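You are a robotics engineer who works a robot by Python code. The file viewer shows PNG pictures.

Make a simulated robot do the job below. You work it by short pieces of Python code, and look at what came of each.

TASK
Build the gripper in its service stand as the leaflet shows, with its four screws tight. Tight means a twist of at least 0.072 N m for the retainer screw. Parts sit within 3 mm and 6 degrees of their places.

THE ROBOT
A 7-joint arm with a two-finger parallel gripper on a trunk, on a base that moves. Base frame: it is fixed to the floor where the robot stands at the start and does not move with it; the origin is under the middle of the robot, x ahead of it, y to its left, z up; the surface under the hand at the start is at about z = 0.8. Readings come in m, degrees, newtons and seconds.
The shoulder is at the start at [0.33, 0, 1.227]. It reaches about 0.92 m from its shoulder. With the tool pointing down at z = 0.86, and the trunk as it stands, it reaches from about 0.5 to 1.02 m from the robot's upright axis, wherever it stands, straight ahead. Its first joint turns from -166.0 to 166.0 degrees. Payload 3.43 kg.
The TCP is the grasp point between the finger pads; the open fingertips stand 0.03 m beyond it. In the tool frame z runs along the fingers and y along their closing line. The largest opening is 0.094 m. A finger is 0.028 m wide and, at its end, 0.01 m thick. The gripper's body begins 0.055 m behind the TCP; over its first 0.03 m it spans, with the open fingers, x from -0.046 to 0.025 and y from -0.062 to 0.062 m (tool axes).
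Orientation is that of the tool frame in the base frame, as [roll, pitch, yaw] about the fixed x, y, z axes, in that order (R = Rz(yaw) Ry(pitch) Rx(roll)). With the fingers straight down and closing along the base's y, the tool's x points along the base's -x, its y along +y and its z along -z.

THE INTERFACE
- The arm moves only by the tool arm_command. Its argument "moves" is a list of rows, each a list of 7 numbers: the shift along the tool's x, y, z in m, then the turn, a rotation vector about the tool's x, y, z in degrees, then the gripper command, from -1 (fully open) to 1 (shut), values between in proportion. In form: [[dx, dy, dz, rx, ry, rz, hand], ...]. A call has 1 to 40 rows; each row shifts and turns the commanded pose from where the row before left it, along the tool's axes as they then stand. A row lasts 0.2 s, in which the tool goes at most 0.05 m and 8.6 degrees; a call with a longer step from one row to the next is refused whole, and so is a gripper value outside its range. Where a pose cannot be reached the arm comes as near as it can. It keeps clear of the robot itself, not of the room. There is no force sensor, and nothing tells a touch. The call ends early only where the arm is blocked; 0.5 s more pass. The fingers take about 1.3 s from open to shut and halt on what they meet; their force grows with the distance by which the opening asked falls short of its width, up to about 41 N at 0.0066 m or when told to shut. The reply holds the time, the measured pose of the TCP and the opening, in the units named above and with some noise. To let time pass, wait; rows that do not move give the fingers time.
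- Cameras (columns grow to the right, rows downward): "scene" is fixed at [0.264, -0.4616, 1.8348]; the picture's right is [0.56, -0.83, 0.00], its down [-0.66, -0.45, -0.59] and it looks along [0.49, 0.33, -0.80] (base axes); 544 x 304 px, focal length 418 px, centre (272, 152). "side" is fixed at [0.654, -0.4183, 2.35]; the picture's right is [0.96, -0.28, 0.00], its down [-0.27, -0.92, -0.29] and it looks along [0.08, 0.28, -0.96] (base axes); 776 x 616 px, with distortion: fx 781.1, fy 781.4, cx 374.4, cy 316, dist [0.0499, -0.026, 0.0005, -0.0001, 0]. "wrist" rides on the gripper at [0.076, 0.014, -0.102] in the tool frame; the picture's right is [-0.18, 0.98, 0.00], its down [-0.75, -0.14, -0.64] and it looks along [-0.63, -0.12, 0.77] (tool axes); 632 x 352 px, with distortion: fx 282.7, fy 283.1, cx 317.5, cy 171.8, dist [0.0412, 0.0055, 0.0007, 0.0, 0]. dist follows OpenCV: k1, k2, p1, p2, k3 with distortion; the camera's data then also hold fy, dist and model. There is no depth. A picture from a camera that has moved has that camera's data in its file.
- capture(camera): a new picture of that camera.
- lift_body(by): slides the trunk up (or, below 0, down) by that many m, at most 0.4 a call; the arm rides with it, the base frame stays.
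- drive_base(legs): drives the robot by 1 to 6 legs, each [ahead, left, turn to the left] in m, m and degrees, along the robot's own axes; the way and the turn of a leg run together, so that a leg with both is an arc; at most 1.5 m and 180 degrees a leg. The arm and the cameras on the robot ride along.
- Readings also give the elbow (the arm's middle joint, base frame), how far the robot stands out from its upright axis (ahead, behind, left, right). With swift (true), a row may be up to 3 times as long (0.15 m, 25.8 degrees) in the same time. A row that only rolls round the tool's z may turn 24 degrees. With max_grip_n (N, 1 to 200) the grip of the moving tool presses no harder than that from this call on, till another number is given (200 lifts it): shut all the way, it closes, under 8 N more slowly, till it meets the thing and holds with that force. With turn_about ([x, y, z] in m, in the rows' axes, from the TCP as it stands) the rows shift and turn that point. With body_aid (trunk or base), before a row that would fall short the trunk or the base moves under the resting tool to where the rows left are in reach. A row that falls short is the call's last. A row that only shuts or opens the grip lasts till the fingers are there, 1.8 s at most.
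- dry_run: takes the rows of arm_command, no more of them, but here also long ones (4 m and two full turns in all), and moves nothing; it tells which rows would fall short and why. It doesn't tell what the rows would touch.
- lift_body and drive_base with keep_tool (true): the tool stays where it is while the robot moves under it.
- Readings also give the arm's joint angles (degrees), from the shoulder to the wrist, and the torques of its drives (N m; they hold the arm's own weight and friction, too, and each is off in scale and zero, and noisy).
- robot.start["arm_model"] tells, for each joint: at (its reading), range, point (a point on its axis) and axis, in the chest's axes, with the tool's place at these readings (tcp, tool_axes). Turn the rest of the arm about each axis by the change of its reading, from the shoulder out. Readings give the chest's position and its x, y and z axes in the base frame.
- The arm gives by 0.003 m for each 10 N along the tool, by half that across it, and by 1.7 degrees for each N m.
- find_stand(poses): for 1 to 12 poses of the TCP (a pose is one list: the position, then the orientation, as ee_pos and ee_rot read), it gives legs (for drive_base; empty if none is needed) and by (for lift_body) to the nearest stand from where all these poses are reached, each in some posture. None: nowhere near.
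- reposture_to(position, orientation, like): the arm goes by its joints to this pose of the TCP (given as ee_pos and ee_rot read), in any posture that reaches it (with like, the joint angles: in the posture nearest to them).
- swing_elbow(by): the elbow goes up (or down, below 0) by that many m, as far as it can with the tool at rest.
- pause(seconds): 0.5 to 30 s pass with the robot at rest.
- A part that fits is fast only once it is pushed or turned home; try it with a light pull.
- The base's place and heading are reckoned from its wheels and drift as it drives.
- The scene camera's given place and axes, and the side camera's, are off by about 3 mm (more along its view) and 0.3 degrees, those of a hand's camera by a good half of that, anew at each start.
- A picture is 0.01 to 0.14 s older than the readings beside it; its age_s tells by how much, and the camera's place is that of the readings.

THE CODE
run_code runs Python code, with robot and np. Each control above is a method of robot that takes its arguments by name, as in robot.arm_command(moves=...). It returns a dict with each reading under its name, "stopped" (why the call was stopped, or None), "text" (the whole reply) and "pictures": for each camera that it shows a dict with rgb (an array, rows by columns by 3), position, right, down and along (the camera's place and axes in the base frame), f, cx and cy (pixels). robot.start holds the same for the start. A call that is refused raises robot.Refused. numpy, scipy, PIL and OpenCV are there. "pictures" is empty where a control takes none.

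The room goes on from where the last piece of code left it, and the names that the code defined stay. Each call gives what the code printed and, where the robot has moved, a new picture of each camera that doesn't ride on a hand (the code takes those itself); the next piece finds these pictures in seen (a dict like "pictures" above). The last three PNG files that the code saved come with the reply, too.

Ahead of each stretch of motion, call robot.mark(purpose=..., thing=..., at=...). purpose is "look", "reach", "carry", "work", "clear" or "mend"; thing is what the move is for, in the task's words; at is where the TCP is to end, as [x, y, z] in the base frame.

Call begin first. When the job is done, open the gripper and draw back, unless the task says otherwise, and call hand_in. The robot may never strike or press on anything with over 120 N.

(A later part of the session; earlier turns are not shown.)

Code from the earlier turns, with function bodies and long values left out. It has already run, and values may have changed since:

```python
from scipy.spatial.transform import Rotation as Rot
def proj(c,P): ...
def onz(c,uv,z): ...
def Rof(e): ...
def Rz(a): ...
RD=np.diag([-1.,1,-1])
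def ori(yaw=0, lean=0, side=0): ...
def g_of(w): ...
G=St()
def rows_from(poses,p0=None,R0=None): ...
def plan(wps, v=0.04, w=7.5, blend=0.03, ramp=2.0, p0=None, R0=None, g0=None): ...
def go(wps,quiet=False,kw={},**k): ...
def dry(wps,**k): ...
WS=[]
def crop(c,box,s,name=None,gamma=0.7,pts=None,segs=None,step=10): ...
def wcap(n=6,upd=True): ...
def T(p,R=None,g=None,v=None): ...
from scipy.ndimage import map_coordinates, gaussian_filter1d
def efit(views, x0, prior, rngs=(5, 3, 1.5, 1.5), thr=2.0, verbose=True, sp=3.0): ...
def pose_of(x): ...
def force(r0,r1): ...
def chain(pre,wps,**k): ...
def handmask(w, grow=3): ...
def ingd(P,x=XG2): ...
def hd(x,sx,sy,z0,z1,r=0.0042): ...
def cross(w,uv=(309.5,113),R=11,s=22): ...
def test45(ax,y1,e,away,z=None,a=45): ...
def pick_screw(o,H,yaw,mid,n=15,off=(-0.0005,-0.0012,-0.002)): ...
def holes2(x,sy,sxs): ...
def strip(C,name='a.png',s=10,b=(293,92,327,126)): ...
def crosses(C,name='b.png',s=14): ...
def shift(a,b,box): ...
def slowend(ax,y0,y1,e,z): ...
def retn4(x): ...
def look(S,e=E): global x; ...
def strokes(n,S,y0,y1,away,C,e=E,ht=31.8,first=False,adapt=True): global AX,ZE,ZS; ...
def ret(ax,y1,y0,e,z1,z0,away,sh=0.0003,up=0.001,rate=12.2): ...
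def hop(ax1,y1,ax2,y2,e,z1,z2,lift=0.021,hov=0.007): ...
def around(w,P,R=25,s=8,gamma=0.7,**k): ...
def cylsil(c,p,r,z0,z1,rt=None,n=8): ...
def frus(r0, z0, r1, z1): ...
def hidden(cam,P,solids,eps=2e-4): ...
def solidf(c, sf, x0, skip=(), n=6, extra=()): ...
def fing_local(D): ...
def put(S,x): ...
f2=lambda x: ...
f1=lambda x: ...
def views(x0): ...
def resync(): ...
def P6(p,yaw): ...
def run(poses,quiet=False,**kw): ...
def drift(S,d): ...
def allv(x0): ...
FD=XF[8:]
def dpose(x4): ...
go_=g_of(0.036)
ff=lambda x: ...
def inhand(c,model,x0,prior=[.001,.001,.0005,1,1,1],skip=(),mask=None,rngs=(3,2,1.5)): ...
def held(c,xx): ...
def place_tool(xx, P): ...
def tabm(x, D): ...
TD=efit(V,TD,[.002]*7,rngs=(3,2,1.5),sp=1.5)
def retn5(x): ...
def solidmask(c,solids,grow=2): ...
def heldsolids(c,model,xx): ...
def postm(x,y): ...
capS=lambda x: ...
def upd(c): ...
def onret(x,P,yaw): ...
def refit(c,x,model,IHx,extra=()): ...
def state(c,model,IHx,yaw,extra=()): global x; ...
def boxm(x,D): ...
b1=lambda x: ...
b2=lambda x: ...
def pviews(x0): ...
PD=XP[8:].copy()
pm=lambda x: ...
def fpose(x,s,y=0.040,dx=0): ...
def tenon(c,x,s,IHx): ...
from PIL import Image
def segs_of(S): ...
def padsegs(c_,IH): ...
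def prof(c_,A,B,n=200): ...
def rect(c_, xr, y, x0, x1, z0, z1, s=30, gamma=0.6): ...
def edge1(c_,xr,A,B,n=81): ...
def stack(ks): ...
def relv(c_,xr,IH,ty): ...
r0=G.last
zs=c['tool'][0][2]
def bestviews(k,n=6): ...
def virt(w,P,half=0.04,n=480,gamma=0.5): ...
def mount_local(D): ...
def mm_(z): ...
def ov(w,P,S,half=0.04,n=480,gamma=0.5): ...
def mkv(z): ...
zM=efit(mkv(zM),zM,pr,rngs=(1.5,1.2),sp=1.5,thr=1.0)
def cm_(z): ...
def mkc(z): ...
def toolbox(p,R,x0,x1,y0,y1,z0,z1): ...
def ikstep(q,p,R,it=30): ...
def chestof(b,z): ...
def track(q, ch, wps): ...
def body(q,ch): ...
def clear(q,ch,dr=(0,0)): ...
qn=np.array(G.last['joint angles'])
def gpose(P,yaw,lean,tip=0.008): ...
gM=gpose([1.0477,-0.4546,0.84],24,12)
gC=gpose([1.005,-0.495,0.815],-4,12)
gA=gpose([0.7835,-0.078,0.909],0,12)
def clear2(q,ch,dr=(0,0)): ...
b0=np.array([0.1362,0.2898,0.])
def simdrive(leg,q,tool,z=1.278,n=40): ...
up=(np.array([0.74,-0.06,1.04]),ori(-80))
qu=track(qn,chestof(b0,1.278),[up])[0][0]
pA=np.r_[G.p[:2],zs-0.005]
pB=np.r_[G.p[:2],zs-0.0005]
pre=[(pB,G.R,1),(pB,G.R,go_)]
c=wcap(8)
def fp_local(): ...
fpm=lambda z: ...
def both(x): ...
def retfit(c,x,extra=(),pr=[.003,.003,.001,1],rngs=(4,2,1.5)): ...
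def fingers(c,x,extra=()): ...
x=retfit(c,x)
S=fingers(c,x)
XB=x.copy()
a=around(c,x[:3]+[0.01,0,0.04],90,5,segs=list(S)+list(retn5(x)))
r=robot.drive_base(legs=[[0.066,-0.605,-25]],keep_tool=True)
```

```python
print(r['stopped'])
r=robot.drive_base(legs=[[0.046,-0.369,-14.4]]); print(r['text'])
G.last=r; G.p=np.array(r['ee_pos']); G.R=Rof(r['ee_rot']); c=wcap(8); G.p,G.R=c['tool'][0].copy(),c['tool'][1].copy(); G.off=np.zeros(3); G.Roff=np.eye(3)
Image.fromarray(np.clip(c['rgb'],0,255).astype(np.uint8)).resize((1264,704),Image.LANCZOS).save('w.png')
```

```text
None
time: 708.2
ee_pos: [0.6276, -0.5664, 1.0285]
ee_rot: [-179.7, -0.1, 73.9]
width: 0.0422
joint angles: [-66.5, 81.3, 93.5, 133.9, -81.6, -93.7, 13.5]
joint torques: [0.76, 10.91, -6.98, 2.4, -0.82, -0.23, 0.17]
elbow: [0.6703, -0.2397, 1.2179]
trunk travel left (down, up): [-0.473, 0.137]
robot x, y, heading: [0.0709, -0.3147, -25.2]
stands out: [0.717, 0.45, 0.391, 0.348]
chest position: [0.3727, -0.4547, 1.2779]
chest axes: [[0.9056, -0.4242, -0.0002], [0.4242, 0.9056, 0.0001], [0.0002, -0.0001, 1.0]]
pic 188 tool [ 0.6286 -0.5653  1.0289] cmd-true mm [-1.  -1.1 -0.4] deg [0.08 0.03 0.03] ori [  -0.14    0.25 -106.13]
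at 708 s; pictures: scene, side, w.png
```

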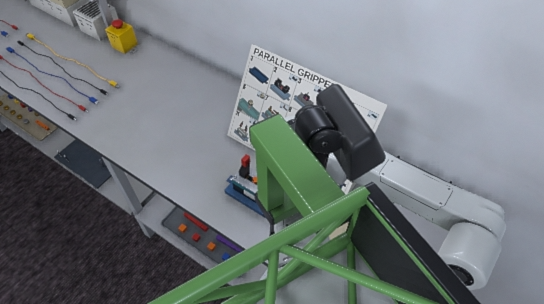

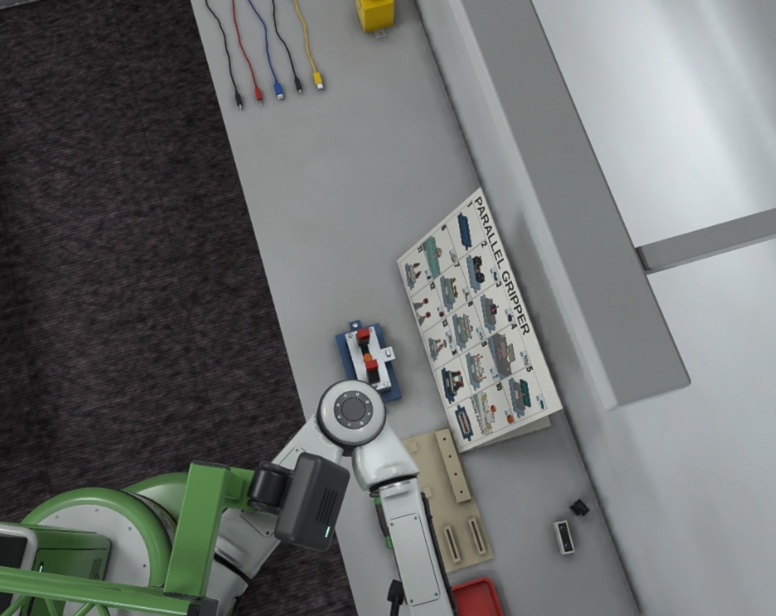

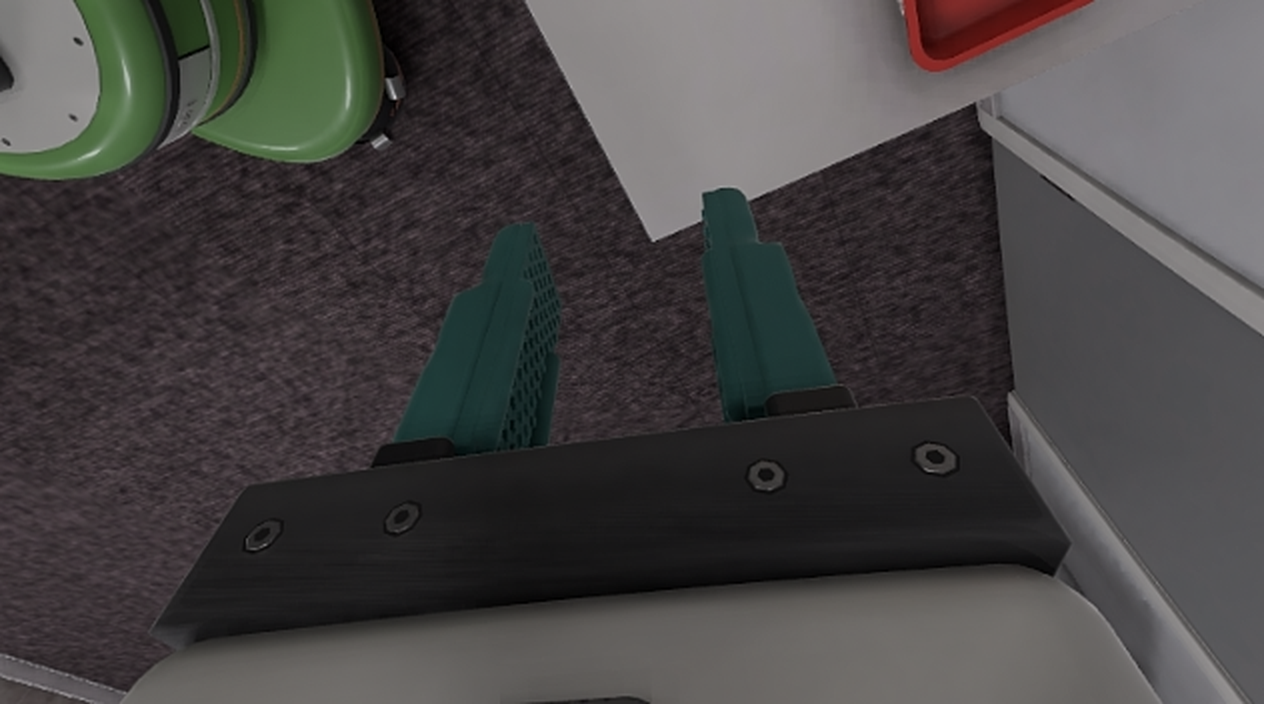

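```python
CH=(np.array(r['chest position']),np.array(r['chest axes']).T if False else Rz(-25.1))
pre_=gM[0]+[-0.036,-0.016,0.06]
wps=[T([0.80,-0.53,1.0],ori(-45,4)),T(pre_+[-0.04,-0.012,0.02],ori(16,11)),T(pre_,gM[1],g_of(0.042),0.025)]
o=track(np.array(r['joint angles']),CH,[(w[0],w[1]) for w in wps]+[gM])
for k in range(len(o)): print('   ',o[k][0].round().astype(int),round(o[k][1],4),clear(o[k][0],CH),clear2(o[k][0],CH))
dry(wps+[T(*gM)],w=8.2,v=0.045)
r=go(wps,w=8.2,v=0.045)
CH=(np.array(r['chest position']),Rz(-25.1)); print(r['chest position'],r['elbow'],clear(np.array(r['joint angles']),CH))
c=wcap(8)
Image.fromarray(np.clip(c['rgb'],0,255).astype(np.uint8)).resize((1264,704),Image.LANCZOS).save('w.png')
MD=zM[4:16].copy(); mnt=lambda z:put(mount_local(MD),z)
x0=np.r_[zM[:4],0,0]
Image.fromarray(around(c,x0[:3]+[0,0,.025],60,7,segs=solidf(c,mnt,x0)(x0),gamma=0.5)).save('z.png')
```

```text
[-71  76  90 107 -76 -90 -15] 0.0 wall 197 link   leaf 238 fore   az  -60 {}
    [-61  72  84  73 -62 -83 -53] 0.0 wall  77 link   leaf 130 link   az  -36 {'link': 76}
    [-56  71  82  60 -60 -80 -54] 0.0 wall  47 link   leaf 107 link   az  -29 {'fore': 53, 'wrist': 70, 'link': 46, 'flange': 69, 'hand': 49}
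    [-48  68  80  39 -60 -70 -43] 0.0 wall  13 hand   leaf  74 link   az  -16 {'fore': 28, 'wrist': 38, 'link': 26, 'flange': 33, 'hand': 13}
21 every row is in reach
t 712.5 pos [ 1.0079 -0.4738  0.923 ] err mm [ 0.4 -1.3  1.5] rot err [ 0.05  0.13 -0.08] w 0.0422 stop None
   q [-55.1, 70.8, 81.2, 59.6, -59.4, -80.6, -53.4] tq [0.98, 18.46, -6.94, 4.74, -0.57, -0.08, 0.18]
[0.3728, -0.4545, 1.2782] [0.6942, -0.3107, 1.1598] wall  45 link   leaf 110 link   az  -29
pic 189 tool [ 1.0086 -0.4724  0.9225] cmd-true mm [-1.1 -0.  -1. ] deg [-0.21 -0.17  0.04] ori [  2.75 -11.7   23.85]
at 712 s; pictures: scene, side, w.png, z.png
```

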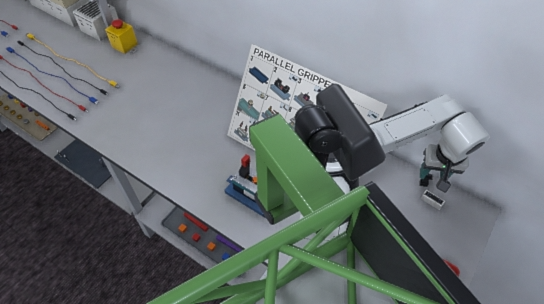

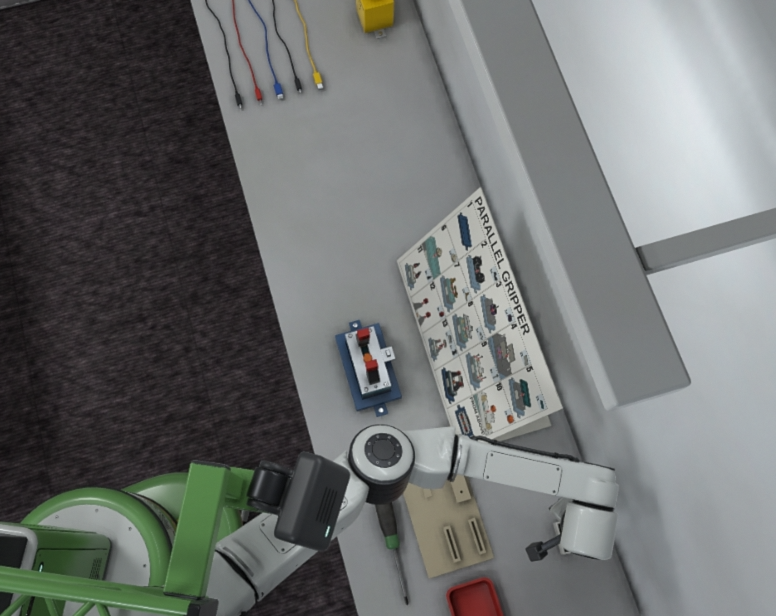

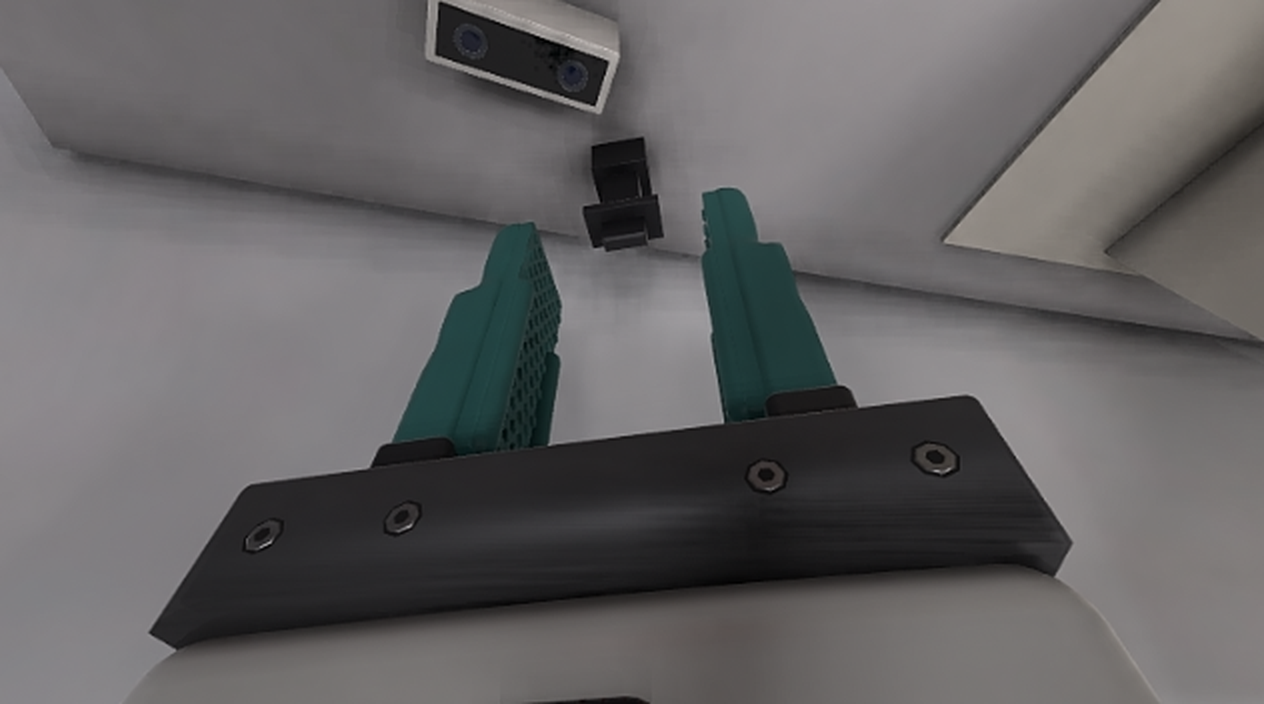

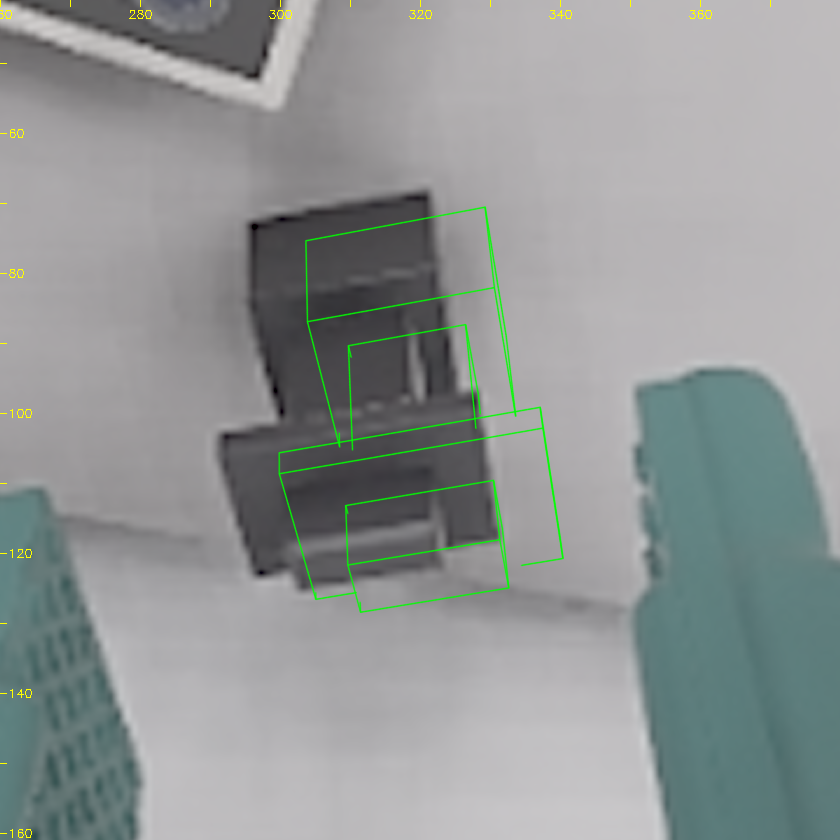

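```python
u=proj(c,[x0[:3]+[0,0,0.025]])[0]; d=onz(c,u+[-8.5,-2.6],0.825)[0]-(x0[:3]+[0,0,0.025]); print(d)
x1=x0.copy(); x1[:3]+=d; x1[2]=0.8003
g=solidf(c,mnt,x1); xm=efit([(c,g,handmask(c['width'],1))],x1,[.002,.002,.0004,2,.1,.1],rngs=(3,2,1.5,1.2),sp=1.5,thr=1.0)
a=around(c,xm[:3]+[0,0,.025],40,10,segs=g(xm),gamma=0.5)
z1=np.r_[1.005+d[0],-0.495+d[1],0.8,-4,0.011,0.0295,0.023]
g=solidf(c,cm_,z1); zc=efit([(c,g,None)],z1,[.003,.003,.0003,2,.001,.001,.001],rngs=(4,2,1.5,1.2),sp=1.5)
b=crop(c,(205,-25,325,55),10,segs=g(zc),gamma=0.9)
Image.fromarray(np.hstack([a,b])).save('z.png')
g_=np.asarray(c['rgb'],float).mean(2)
for u_ in (60,120,180,230,335,420,470,520,580):
    v0=int(74+(u_-30)*0.167); seg=gaussian_filter1d(g_[v0-8:v0+9,u_-2:u_+3].mean(1),0.7); i=seg.argmin(); print(u_,v0-8+i,np.round(onz(c,(u_,v0-8+i),0.8),4))
```

```text
[-0.0004 -0.0069 -0.0009]
fit [ 1.0473 -0.4616  0.7999 22.7076 -0.0593 -0.0621] 
  sd [0.0002 0.0001 0.0003 0.239  0.0759 0.0862] n [276] med [0.23]
fit [ 1.0017 -0.5023  0.8    -5.9148  0.0089  0.0265  0.029 ] 
  sd [0.0002 0.     0.0003 0.0965 0.     0.0001 0.0002] n [167] med [0.08]
60 81 [[ 1.0925 -0.6534  0.8   ]]
120 91 [[ 1.0924 -0.6131  0.8   ]]
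180 101 [[ 1.0925 -0.5678  0.8   ]]
230 109 [[ 1.0924 -0.5262  0.8   ]]
335 126 [[ 1.0928 -0.4264  0.8   ]]
420 140 [[ 1.0941 -0.3325  0.8   ]]
470 148 [[ 1.0948 -0.2717  0.8   ]]
520 156 [[ 1.0957 -0.2068  0.8   ]]
580 165 [[ 1.0962 -0.1247  0.8   ]]
at 712 s; pictures: z.png
```

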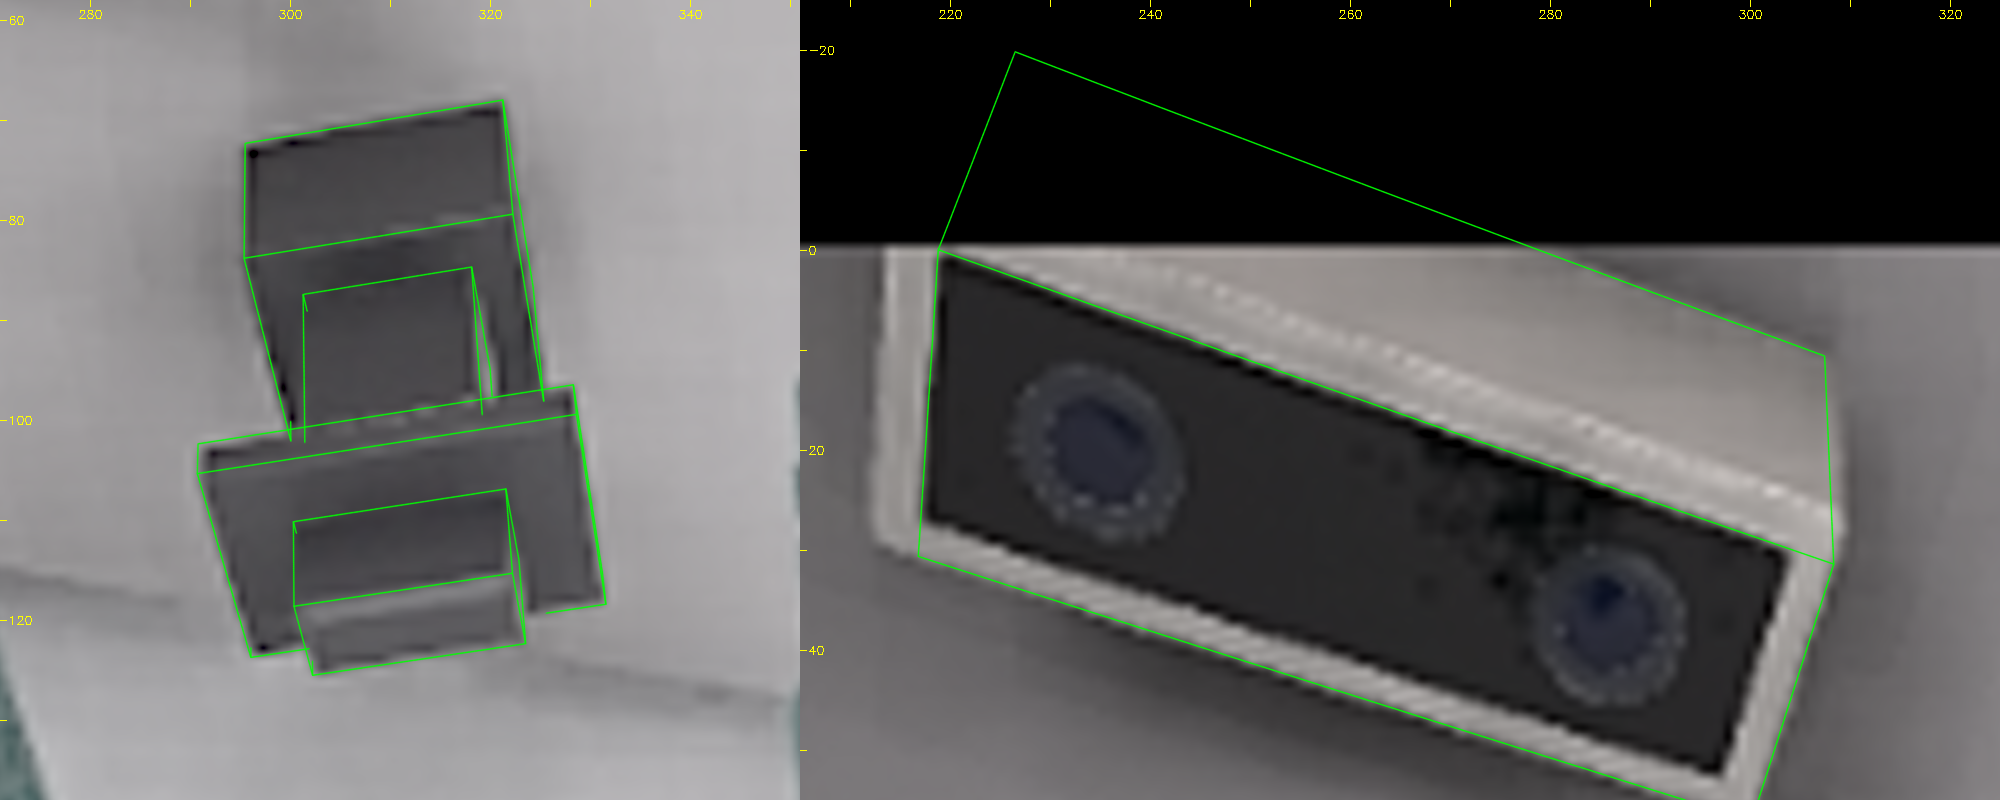

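```python
gp,gR=gpose([xm[0],xm[1],0.8397],xm[3],12,tip=0.009)
robot.mark(purpose='reach',thing='camera mount',at=list(gp))
r0=G.last
r=go([T(gp-gR[:,2]*0.026,gR,None,0.025),T(gp,gR,g_of(0.038),0.012)],ramp=1.5); print(force(r0,r))
CH=(np.array(r['chest position']),Rz(-25.1)); print(clear2(np.array(r['joint angles']),CH,(-0.0023,0)))
c=wcap(8)
g=solidf(c,mnt,xm); xm2=efit([(c,g,handmask(c['width'],1))],xm,[.002,.002,.0004,1,.1,.1],rngs=(3,2,1.5,1.2),sp=1.5,thr=1.0)
print('plate centre in tool mm',c['tool'][1].T@(xm2[:3]+[0,0,0.0397]-c['tool'][0])*1000)
a=around(c,xm2[:3]+[0,0,.025],55,8,segs=g(xm2),gamma=0.5); Image.fromarray(a).save('z.png')
```

```text
t 714.0 pos [ 1.0422 -0.4632  0.8597] err mm [0.  0.1 0.5] rot err [0.03 0.09 0.21] w 0.0383 stop None
   q [-47.4, 67.1, 77.6, 39.8, -58.1, -70.9, -42.1] tq [0.41, 18.74, -5.36, 5.06, -0.64, -0.01, 0.1]
[0.1 0.1 0.1]
{'fore': 27, 'wrist': 38, 'link': 25, 'flange': 32, 'hand': 12}
pic 190 tool [ 1.042  -0.4624  0.8598] cmd-true mm [ 0.1 -0.9 -0.5] deg [-0.07 -0.12 -0.21] ori [  2.25 -11.86  22.88]
fit [ 1.0475 -0.4613  0.8    22.565  -0.0853  0.0652] 
  sd [0.0001 0.0001 0.0001 0.1718 0.0684 0.0781] n [356] med [0.31]
plate centre in tool mm [-1.1411 -1.0892 20.7173]
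at 714 s; pictures: scene, side, z.png
```

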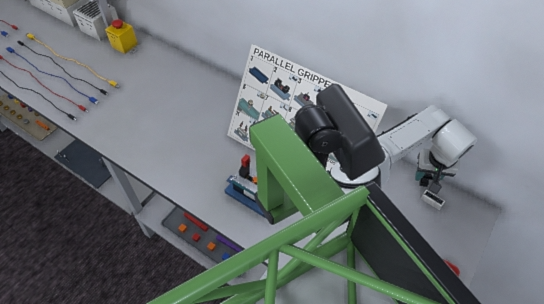

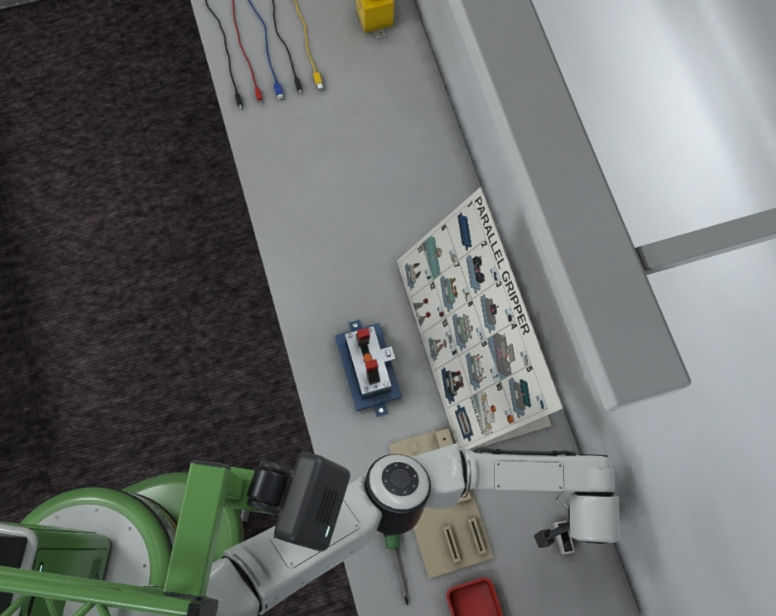

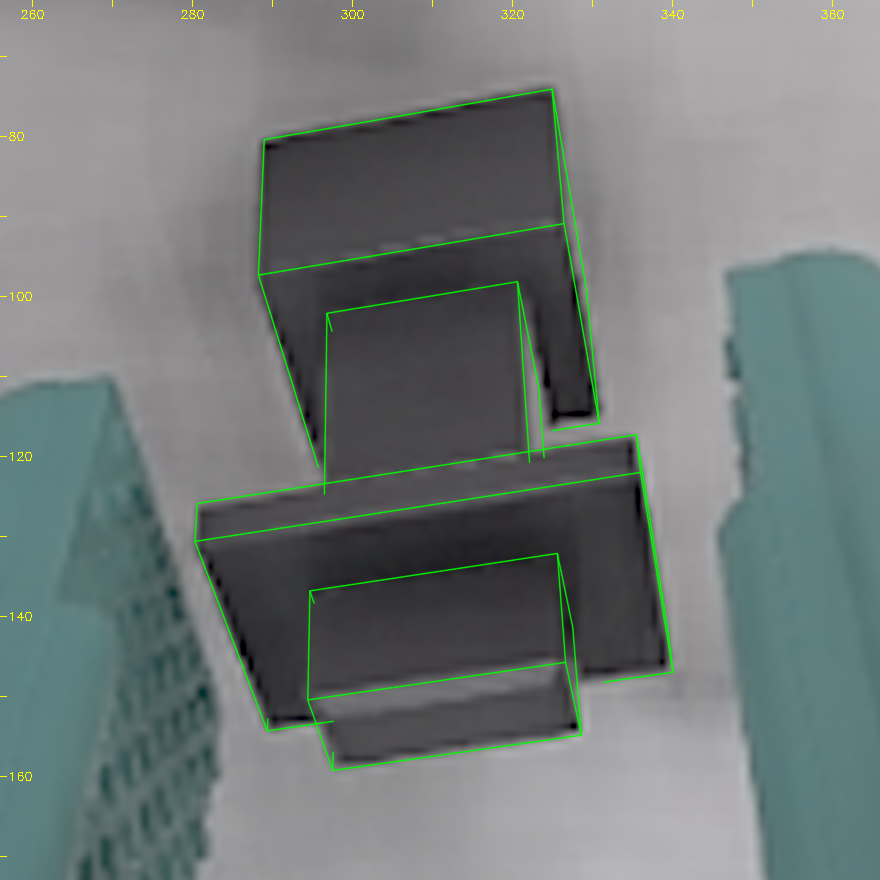

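```python
p1=G.p+G.R[:,1]*(-0.0007)
r=run([(p1,G.R.copy(),g_of(0.034)),(p1,G.R.copy(),1)],max_grip_n=200)
c=wcap(8)
# refine sizes on the two close pictures plus the early side views
def mA(z): return put(mount_local(z[9:]),np.r_[z[0:2],z[8],z[2],0,0])
def mB(z): return put(mount_local(z[9:]),np.r_[z[3:5],z[8],z[2],0,0])
def mC(z): return put(mount_local(z[9:]),np.r_[z[5:7],z[8]+0.0009,z[7],0,0])
z0=np.r_[xm[:2],xm2[3],xm2[:2],zM[:2],zM[3],0.8,MD]
V=[(WS[189],solidf(WS[189],mA,z0),None),(WS[190],solidf(WS[190],mB,z0),handmask(WS[190]['width'],1))]+[(WS[k],solidf(WS[k],mC,z0),None) for k in (75,100,137)]
zz=efit(V,z0,np.r_[.0005,.0005,1,.0005,.0005,.001,.001,1,.0003,np.full(12,.0007)],rngs=(1.5,1.2),sp=1.5,thr=1.0); MD=zz[9:].copy(); print(np.round(MD*1000,1))
Q=c['tool'][1]@ori(-90).T; pin=Q.T@(np.r_[zz[3:5],zz[8]]-c['tool'][0]); Rin=Q.T@Rz(zz[2]); e=Rot.from_matrix(Rin).as_euler('xyz',degrees=True)
I0=np.r_[pin,e[2],e[0],e[1]]; print(I0)
IH5,h,g=inhand(c,mnt,I0,prior=[.001,.001,.0005,0.7,2,1])
a=around(h,IH5[:3]+[0,0,.025],55,8,segs=g(IH5),gamma=0.5); Image.fromarray(a).save('z.png')
```

```text
t 715.6 pos [ 1.0432 -0.4629  0.8584] err mm [ 0.7  1.  -0.8] rot err [0.03 0.09 0.21] w 0.0267 stop None
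   q [-47.2, 67.1, 77.5, 39.4, -58.2, -70.8, -41.8] tq [1.44, 19.23, -5.45, 4.7, -0.67, -0.09, 0.17]
pic 191 tool [ 1.0426 -0.4625  0.8591] cmd-true mm [-0.2 -1.5  0.1] deg [-0.08 -0.14 -0.18] ori [  2.27 -11.84  22.85]
fit [ 1.0476 -0.4615 22.9027  1.0479 -0.4612  1.0483 -0.4553 24.0333  0.7994  0.0089  0.0109  0.016   0.0048  0.007   0.038   0.0088  0.0139  0.0419  0.0034
  0.008   0.0509] 
  sd [0.0001 0.     0.1272 0.0001 0.     0.0001 0.0002 0.1343 0.0001 0.     0.     0.0001 0.     0.     0.0001 0.     0.     0.0001 0.     0.     0.0001] n [272, 352, 258, 201, 155] med [0.21, 0.18, 0.2, 0.18, 0.18]
[ 8.9 10.9 16.   4.8  7.  38.   8.8 13.9 41.9  3.4  8.  50.9]
[ -0.0007   0.0072  -0.0595 -90.0225   0.1283  11.9763]
fit [ -0.       0.0074  -0.0597 -90.3009   0.1543  12.0536] 
  sd [0.0001 0.0001 0.0003 0.2406 0.1447 0.1393] n [196] med [0.17]
at 716 s; pictures: scene, side, z.png
```

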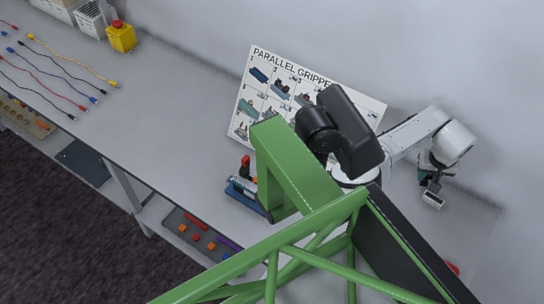

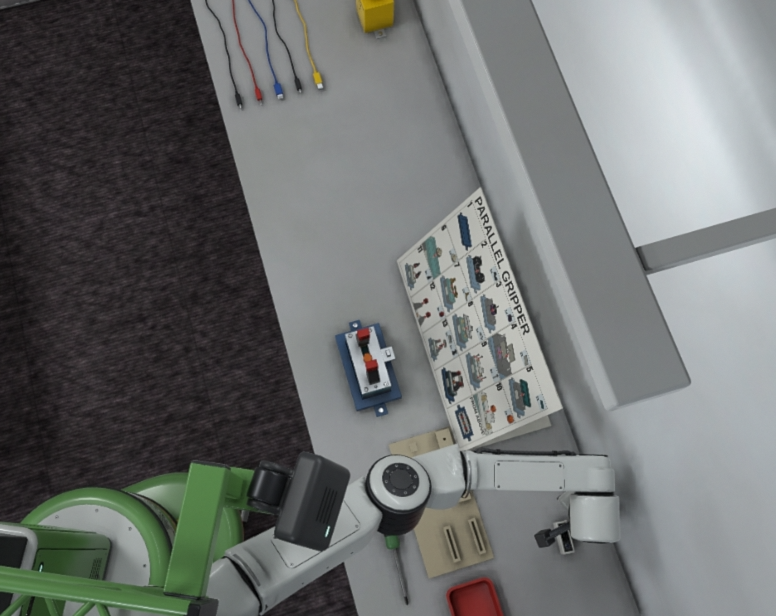

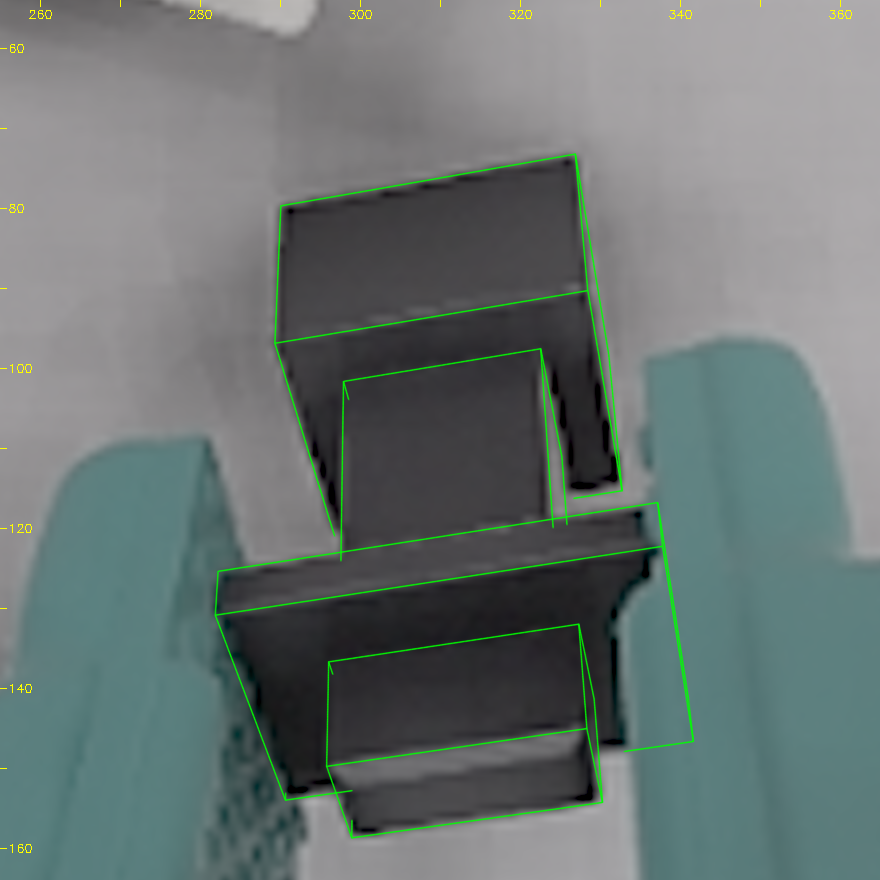

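```python
IH5[0]=-0.0001
x=np.array([0.7485,-0.0795,0.8688,-1.4])
tp,tR=place_tool(IH5,onret(x,(0.0412+0.005,0,0.040),0)); print(tp,Rot.from_matrix(tR@RD).as_rotvec(degrees=True))
p0=G.p.copy()
wps=[(p0+[-0.006,-0.001,0.04],None,None,0.025),T([0.93,-0.44,0.97],ori(18,12)),T([0.83,-0.30,1.02],ori(6,12)),T(tp+[0.018,-0.04,0.05],tR),T(tp,tR,None,0.02)]
ps=plan(wps,v=0.046)
o=track(np.array(G.last['joint angles']),CH,[(p[0],p[1]) for p in ps])
for k in range(0,len(o),2): print('   ',ps[k][0].round(3),o[k][0].round().astype(int),clear(o[k][0],CH,(0,-0.005)))
print(robot.dry_run(moves=rows_from(ps))['text'])
```

```text
[ 0.7895 -0.0802  0.9687] [ -0.3326 -12.0502  -1.0788]
    [ 1.042 -0.464  0.865] [-48  67  78  41 -58 -71 -42] wall  16 hand   leaf  75 link   az  -18
    [ 1.019 -0.461  0.908] [-55  69  80  55 -58 -78 -48] wall  38 hand   leaf  82 link   az  -25
    [ 0.951 -0.444  0.956] [-68  71  82  80 -60 -86 -54] wall  98 link   leaf  99 hand   az  -35
    [ 0.894 -0.391  0.988] [-81  72  84  94 -63 -89 -49] wall 156 link   leaf 103 hand   az  -36
    [ 0.845 -0.32   1.012] [-94  74  84 102 -68 -89 -38] wall 212 link   leaf 127 hand   az  -31
    [ 0.822 -0.237  1.02 ] [-104   75   84   99  -72  -87  -21] wall 239 hand   leaf 148 hand   az  -18
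    [ 0.811 -0.15   1.018] [-110   75   83   90  -75  -85   -4] wall 251 hand   leaf 157 hand   az   -4
    [ 0.8   -0.105  0.998] [-112   74   84   85  -75  -83    6] wall 261 hand   leaf 156 hand   az    4
    [ 0.791 -0.085  0.972] [-114   72   85   82  -74  -80   10] wall 271 hand   leaf 151 hand   az    8
every row is in reach
at 716 s; pictures: scene, side
```

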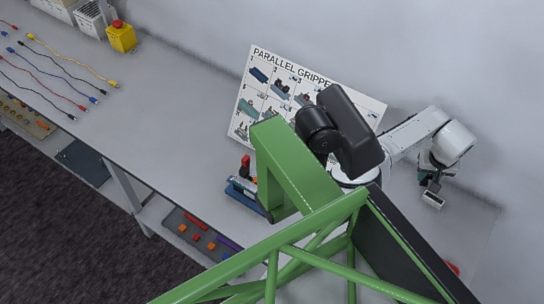

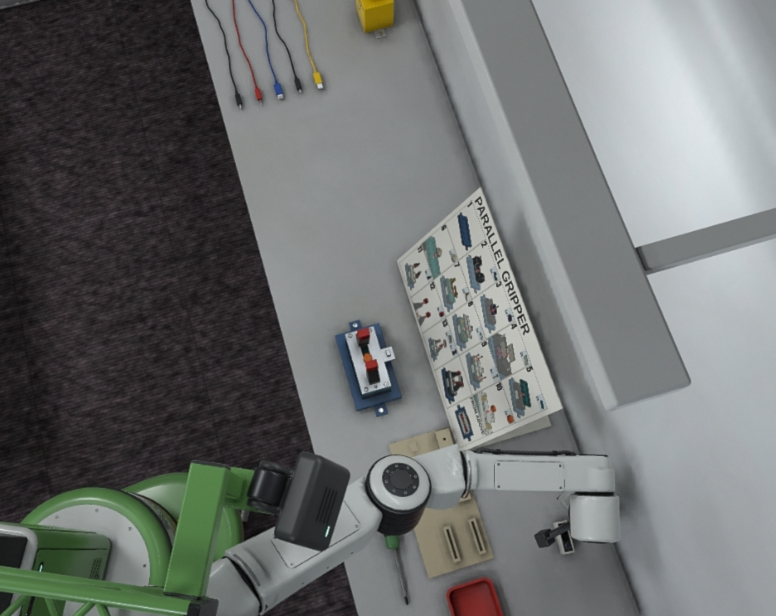

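```python
robot.mark(purpose='carry',thing='camera mount',at=list(tp-[0.005,0,0.04]))
r=run(ps)
c=wcap(8)
Image.fromarray(np.clip(c['rgb'],0,255).astype(np.uint8)).resize((1264,704),Image.LANCZOS).save('w.png')
I2,h,g=inhand(c,mnt,IH5,prior=[.001,.001,.0005,0.7,1,1])
Image.fromarray(crop(c,(200,0,420,170),6,segs=list(retn5(x))+segs_of(tabm(np.r_[x,0,0],TD)),gamma=0.7)).save('z.png')
```

```text
t 719.6 pos [ 0.7886 -0.0828  0.9674] err mm [-0.7 -1.1 -1.4] rot err [0.1  0.29 0.04] w 0.0267 stop None
   q [-114.1, 73.5, 86.5, 81.8, -75.2, -79.2, 9.3] tq [0.92, 15.76, -8.76, 4.27, -0.83, 0.09, 0.14]
pic 192 tool [ 0.7886 -0.0814  0.9678] cmd-true mm [ 0.7 -0.2  1. ] deg [-0.21 -0.19  0.02] ori [ -0.23 -12.    -1.29]
fit [ -0.0001   0.0074  -0.0597 -90.4868   0.1375  12.1887] 
  sd [0.0001 0.0001 0.0003 0.233  0.1295 0.1457] n [200] med [0.19]
at 720 s; pictures: scene, side, w.png, z.png
```

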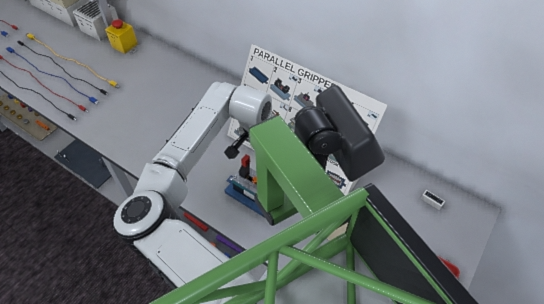

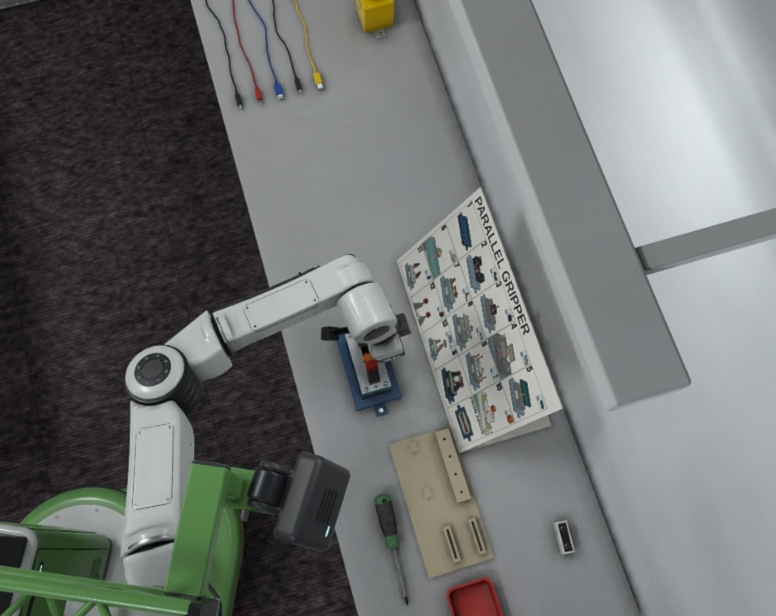

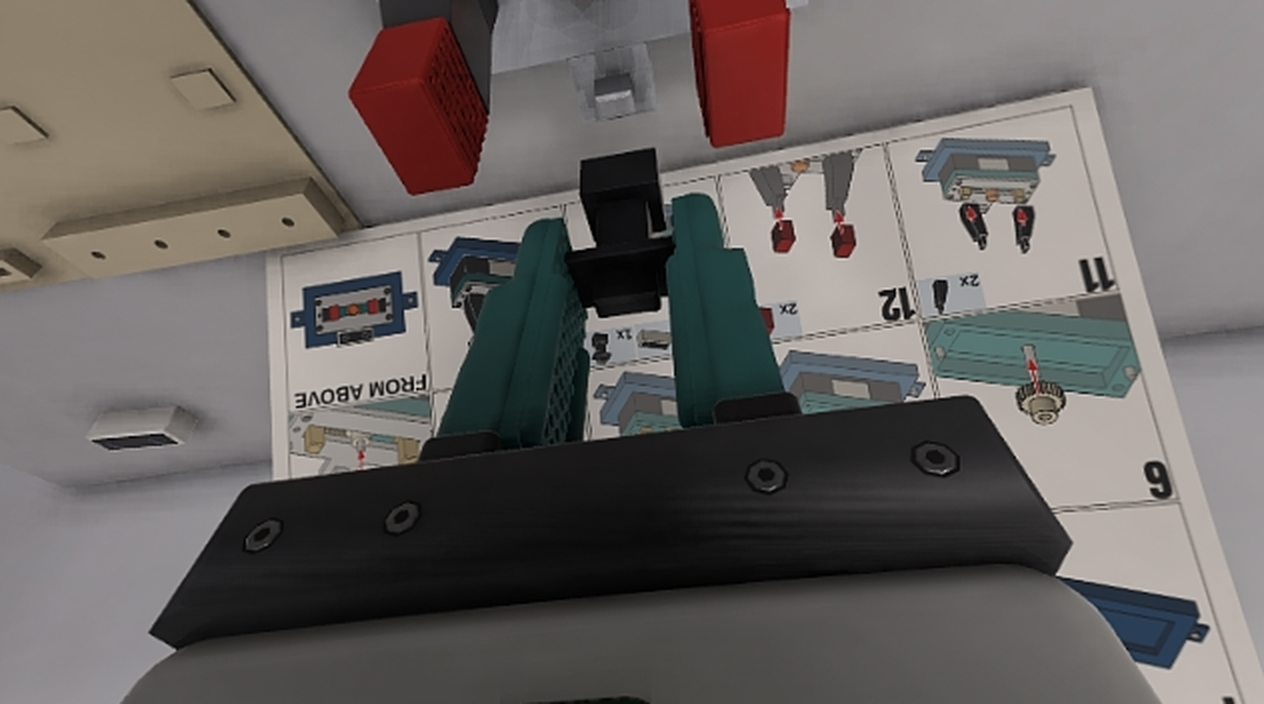

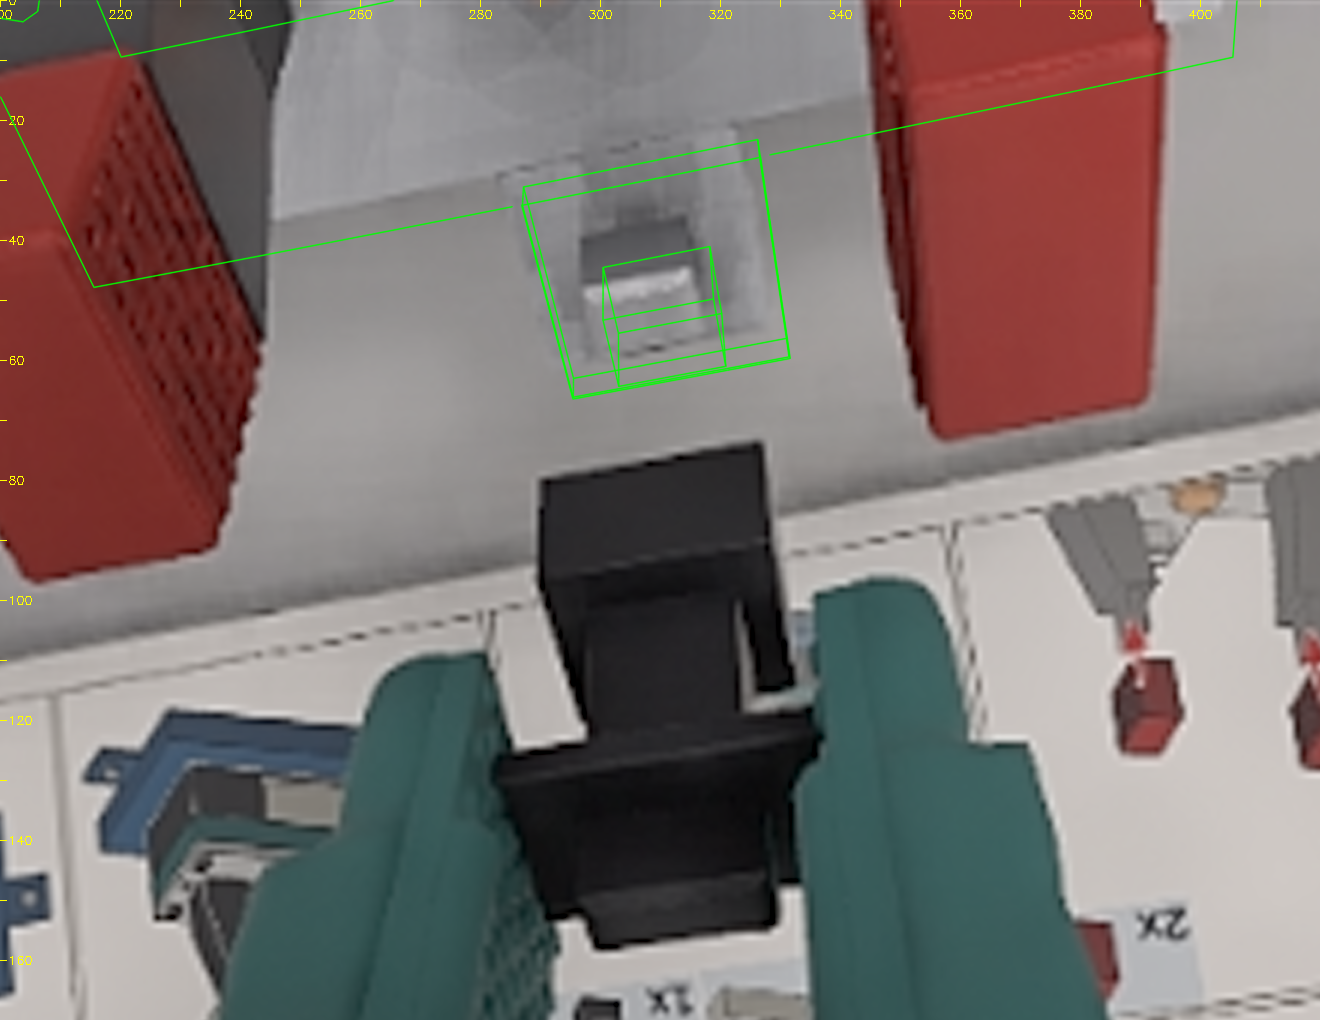

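```python
c187=WS[187]
# pads and fingers in the retainer's frame, from the picture before the drive
PL=[]
for s in (1,-1):
    z0=np.r_[fpose(XB,s),0,0]; oth=fpm(np.r_[fpose(XB,-s),0,0])
    g=solidf(c187,fpm,z0,extra=oth); z=efit([(c187,g,handmask(c187['width'],1))],z0,[.001,.002,.0002,0.7,0.5,0.5],rngs=(3,1.5,1.2),sp=1.5,verbose=False)
    PL+=[(V-XB[:3])@Rz(XB[3]) for V in fpm(z)]
def asm(x): return put(PL,np.r_[x[:4],0,0])
def pegm(x): return tabm(np.r_[x[:4],0,0],TD)[1:]
def tabfit(c,x,heldS,pr=[.003,.003,.001,1],rngs=(3,2,1.5,1.2),show=True):
    hm=handmask(c['width'],1)*solidmask(c,heldS,1); mk=hm*solidmask(c,asm(x),2)
    g1=solidf(c,pegm,x); g2=solidf(c,lambda x:[asm(x)[2],asm(x)[5]],x)
    xx=efit([(c,retn5,mk),(c,g1,mk),(c,g2,hm)],x,pr,rngs=rngs,sp=1.5,thr=1.0)
    return xx,list(retn5(xx))+list(g1(xx))+list(g2(xx))
IH5=(IH5+I2)/2
pk=onret(x,(0.0412,0,0.011),0)[0]; u=proj(c,[pk])[0]; d=onz(c,u+[-4,-5.3],pk[2])[0]-pk; print(d)
x1=x.copy(); x1[:2]+=d[:2]
x,S=tabfit(c,x1,heldsolids(c,mnt,IH5))
hb=held(c,IH5); print('held base in ret',ingd(hb[0],x)*1000,Rot.from_matrix(Rz(x[3]).T@hb[1]).as_rotvec(degrees=True))
Image.fromarray(crop(c,(170,0,410,110),7,segs=S,gamma=0.8)).save('z.png')
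```

```text
[-0.0041 -0.0017  0.    ]
fit [ 0.7443 -0.0805  0.8689 -1.3609] 
  sd [0.     0.     0.     0.0317] n [102, 62, 333] med [0.52, 0.4, 0.3]
held base in ret [49.5169 -0.0442 38.9195] [ 0.1373  0.1236 -0.3262]
at 720 s; pictures: z.png
```

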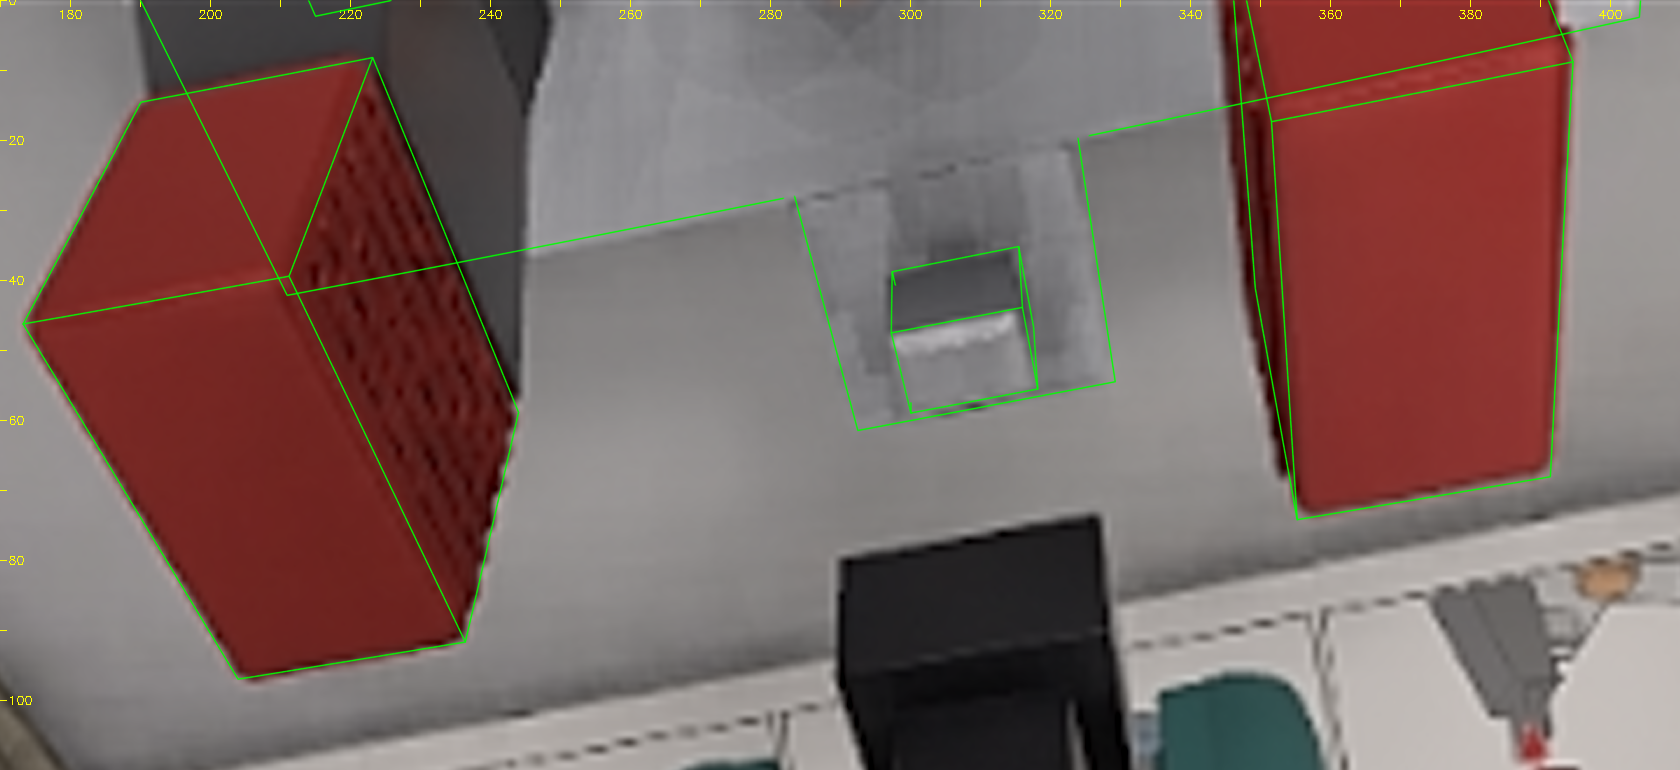

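```python
def pegfit(c,x,heldS,rngs=(2,1.5,1.2)):
    mk=handmask(c['width'],1)*solidmask(c,heldS,1)*solidmask(c,asm(x),2); g1=solidf(c,pegm,x)
    xx=efit([(c,retn5,mk),(c,g1,mk)],x,[.001,.001,.00003,0.2],rngs=rngs,sp=1.2,thr=1.0); return xx,list(retn5(xx))+list(g1(xx))
xq,S=pegfit(c,x,heldsolids(c,mnt,IH5))
tp,tR=place_tool(IH5,onret(xq,(TD[2],TD[3],0.014),0))
r=go([T(tp+[0,0,0.008],tR,None,0.012),T(tp,tR,None,0.008)],ramp=1,quiet=True)
c=wcap(8)
hs=heldsolids(c,mnt,IH5); x,S=tabfit(c,xq,hs); xq,S=pegfit(c,x,hs)
hb=held(c,IH5); print('held base in ret',ingd(hb[0],xq)*1000,Rot.from_matrix(Rz(xq[3]).T@hb[1]).as_rotvec(degrees=True))
Image.fromarray(np.hstack([crop(c,(270,30,350,110),10,gamma=0.8),crop(c,(270,30,350,110),10,segs=S+segs_of(hs[:1]),gamma=0.8)])).save('z.png')
Image.fromarray(np.clip(c['rgb'],0,255).astype(np.uint8)).resize((1264,704),Image.LANCZOS).save('w.png')
```

```text
fit [ 0.7446 -0.0813  0.8689 -0.8291] 
  sd [0.     0.0001 0.     0.0635] n [132, 65] med [0.16, 0.26]
pic 193 tool [ 0.7813 -0.0819  0.9424] cmd-true mm [-0.2  0.1  1.4] deg [ 0.06  0.   -0.15] ori [ -0.53 -12.32  -0.22]
fit [ 0.7453 -0.0808  0.8687 -1.0002] 
  sd [0.     0.     0.     0.0289] n [114, 22, 346] med [0.54, 0.54, 0.34]
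fit [ 0.7456 -0.0812  0.8687 -0.7311] 
  sd [0.     0.     0.     0.0582] n [151, 18] med [0.21, 0.06]
held base in ret [41.2499 -0.7405 13.806 ] [-0.2679 -0.199   0.0686]
at 721 s; pictures: scene, side, z.png, w.png
```

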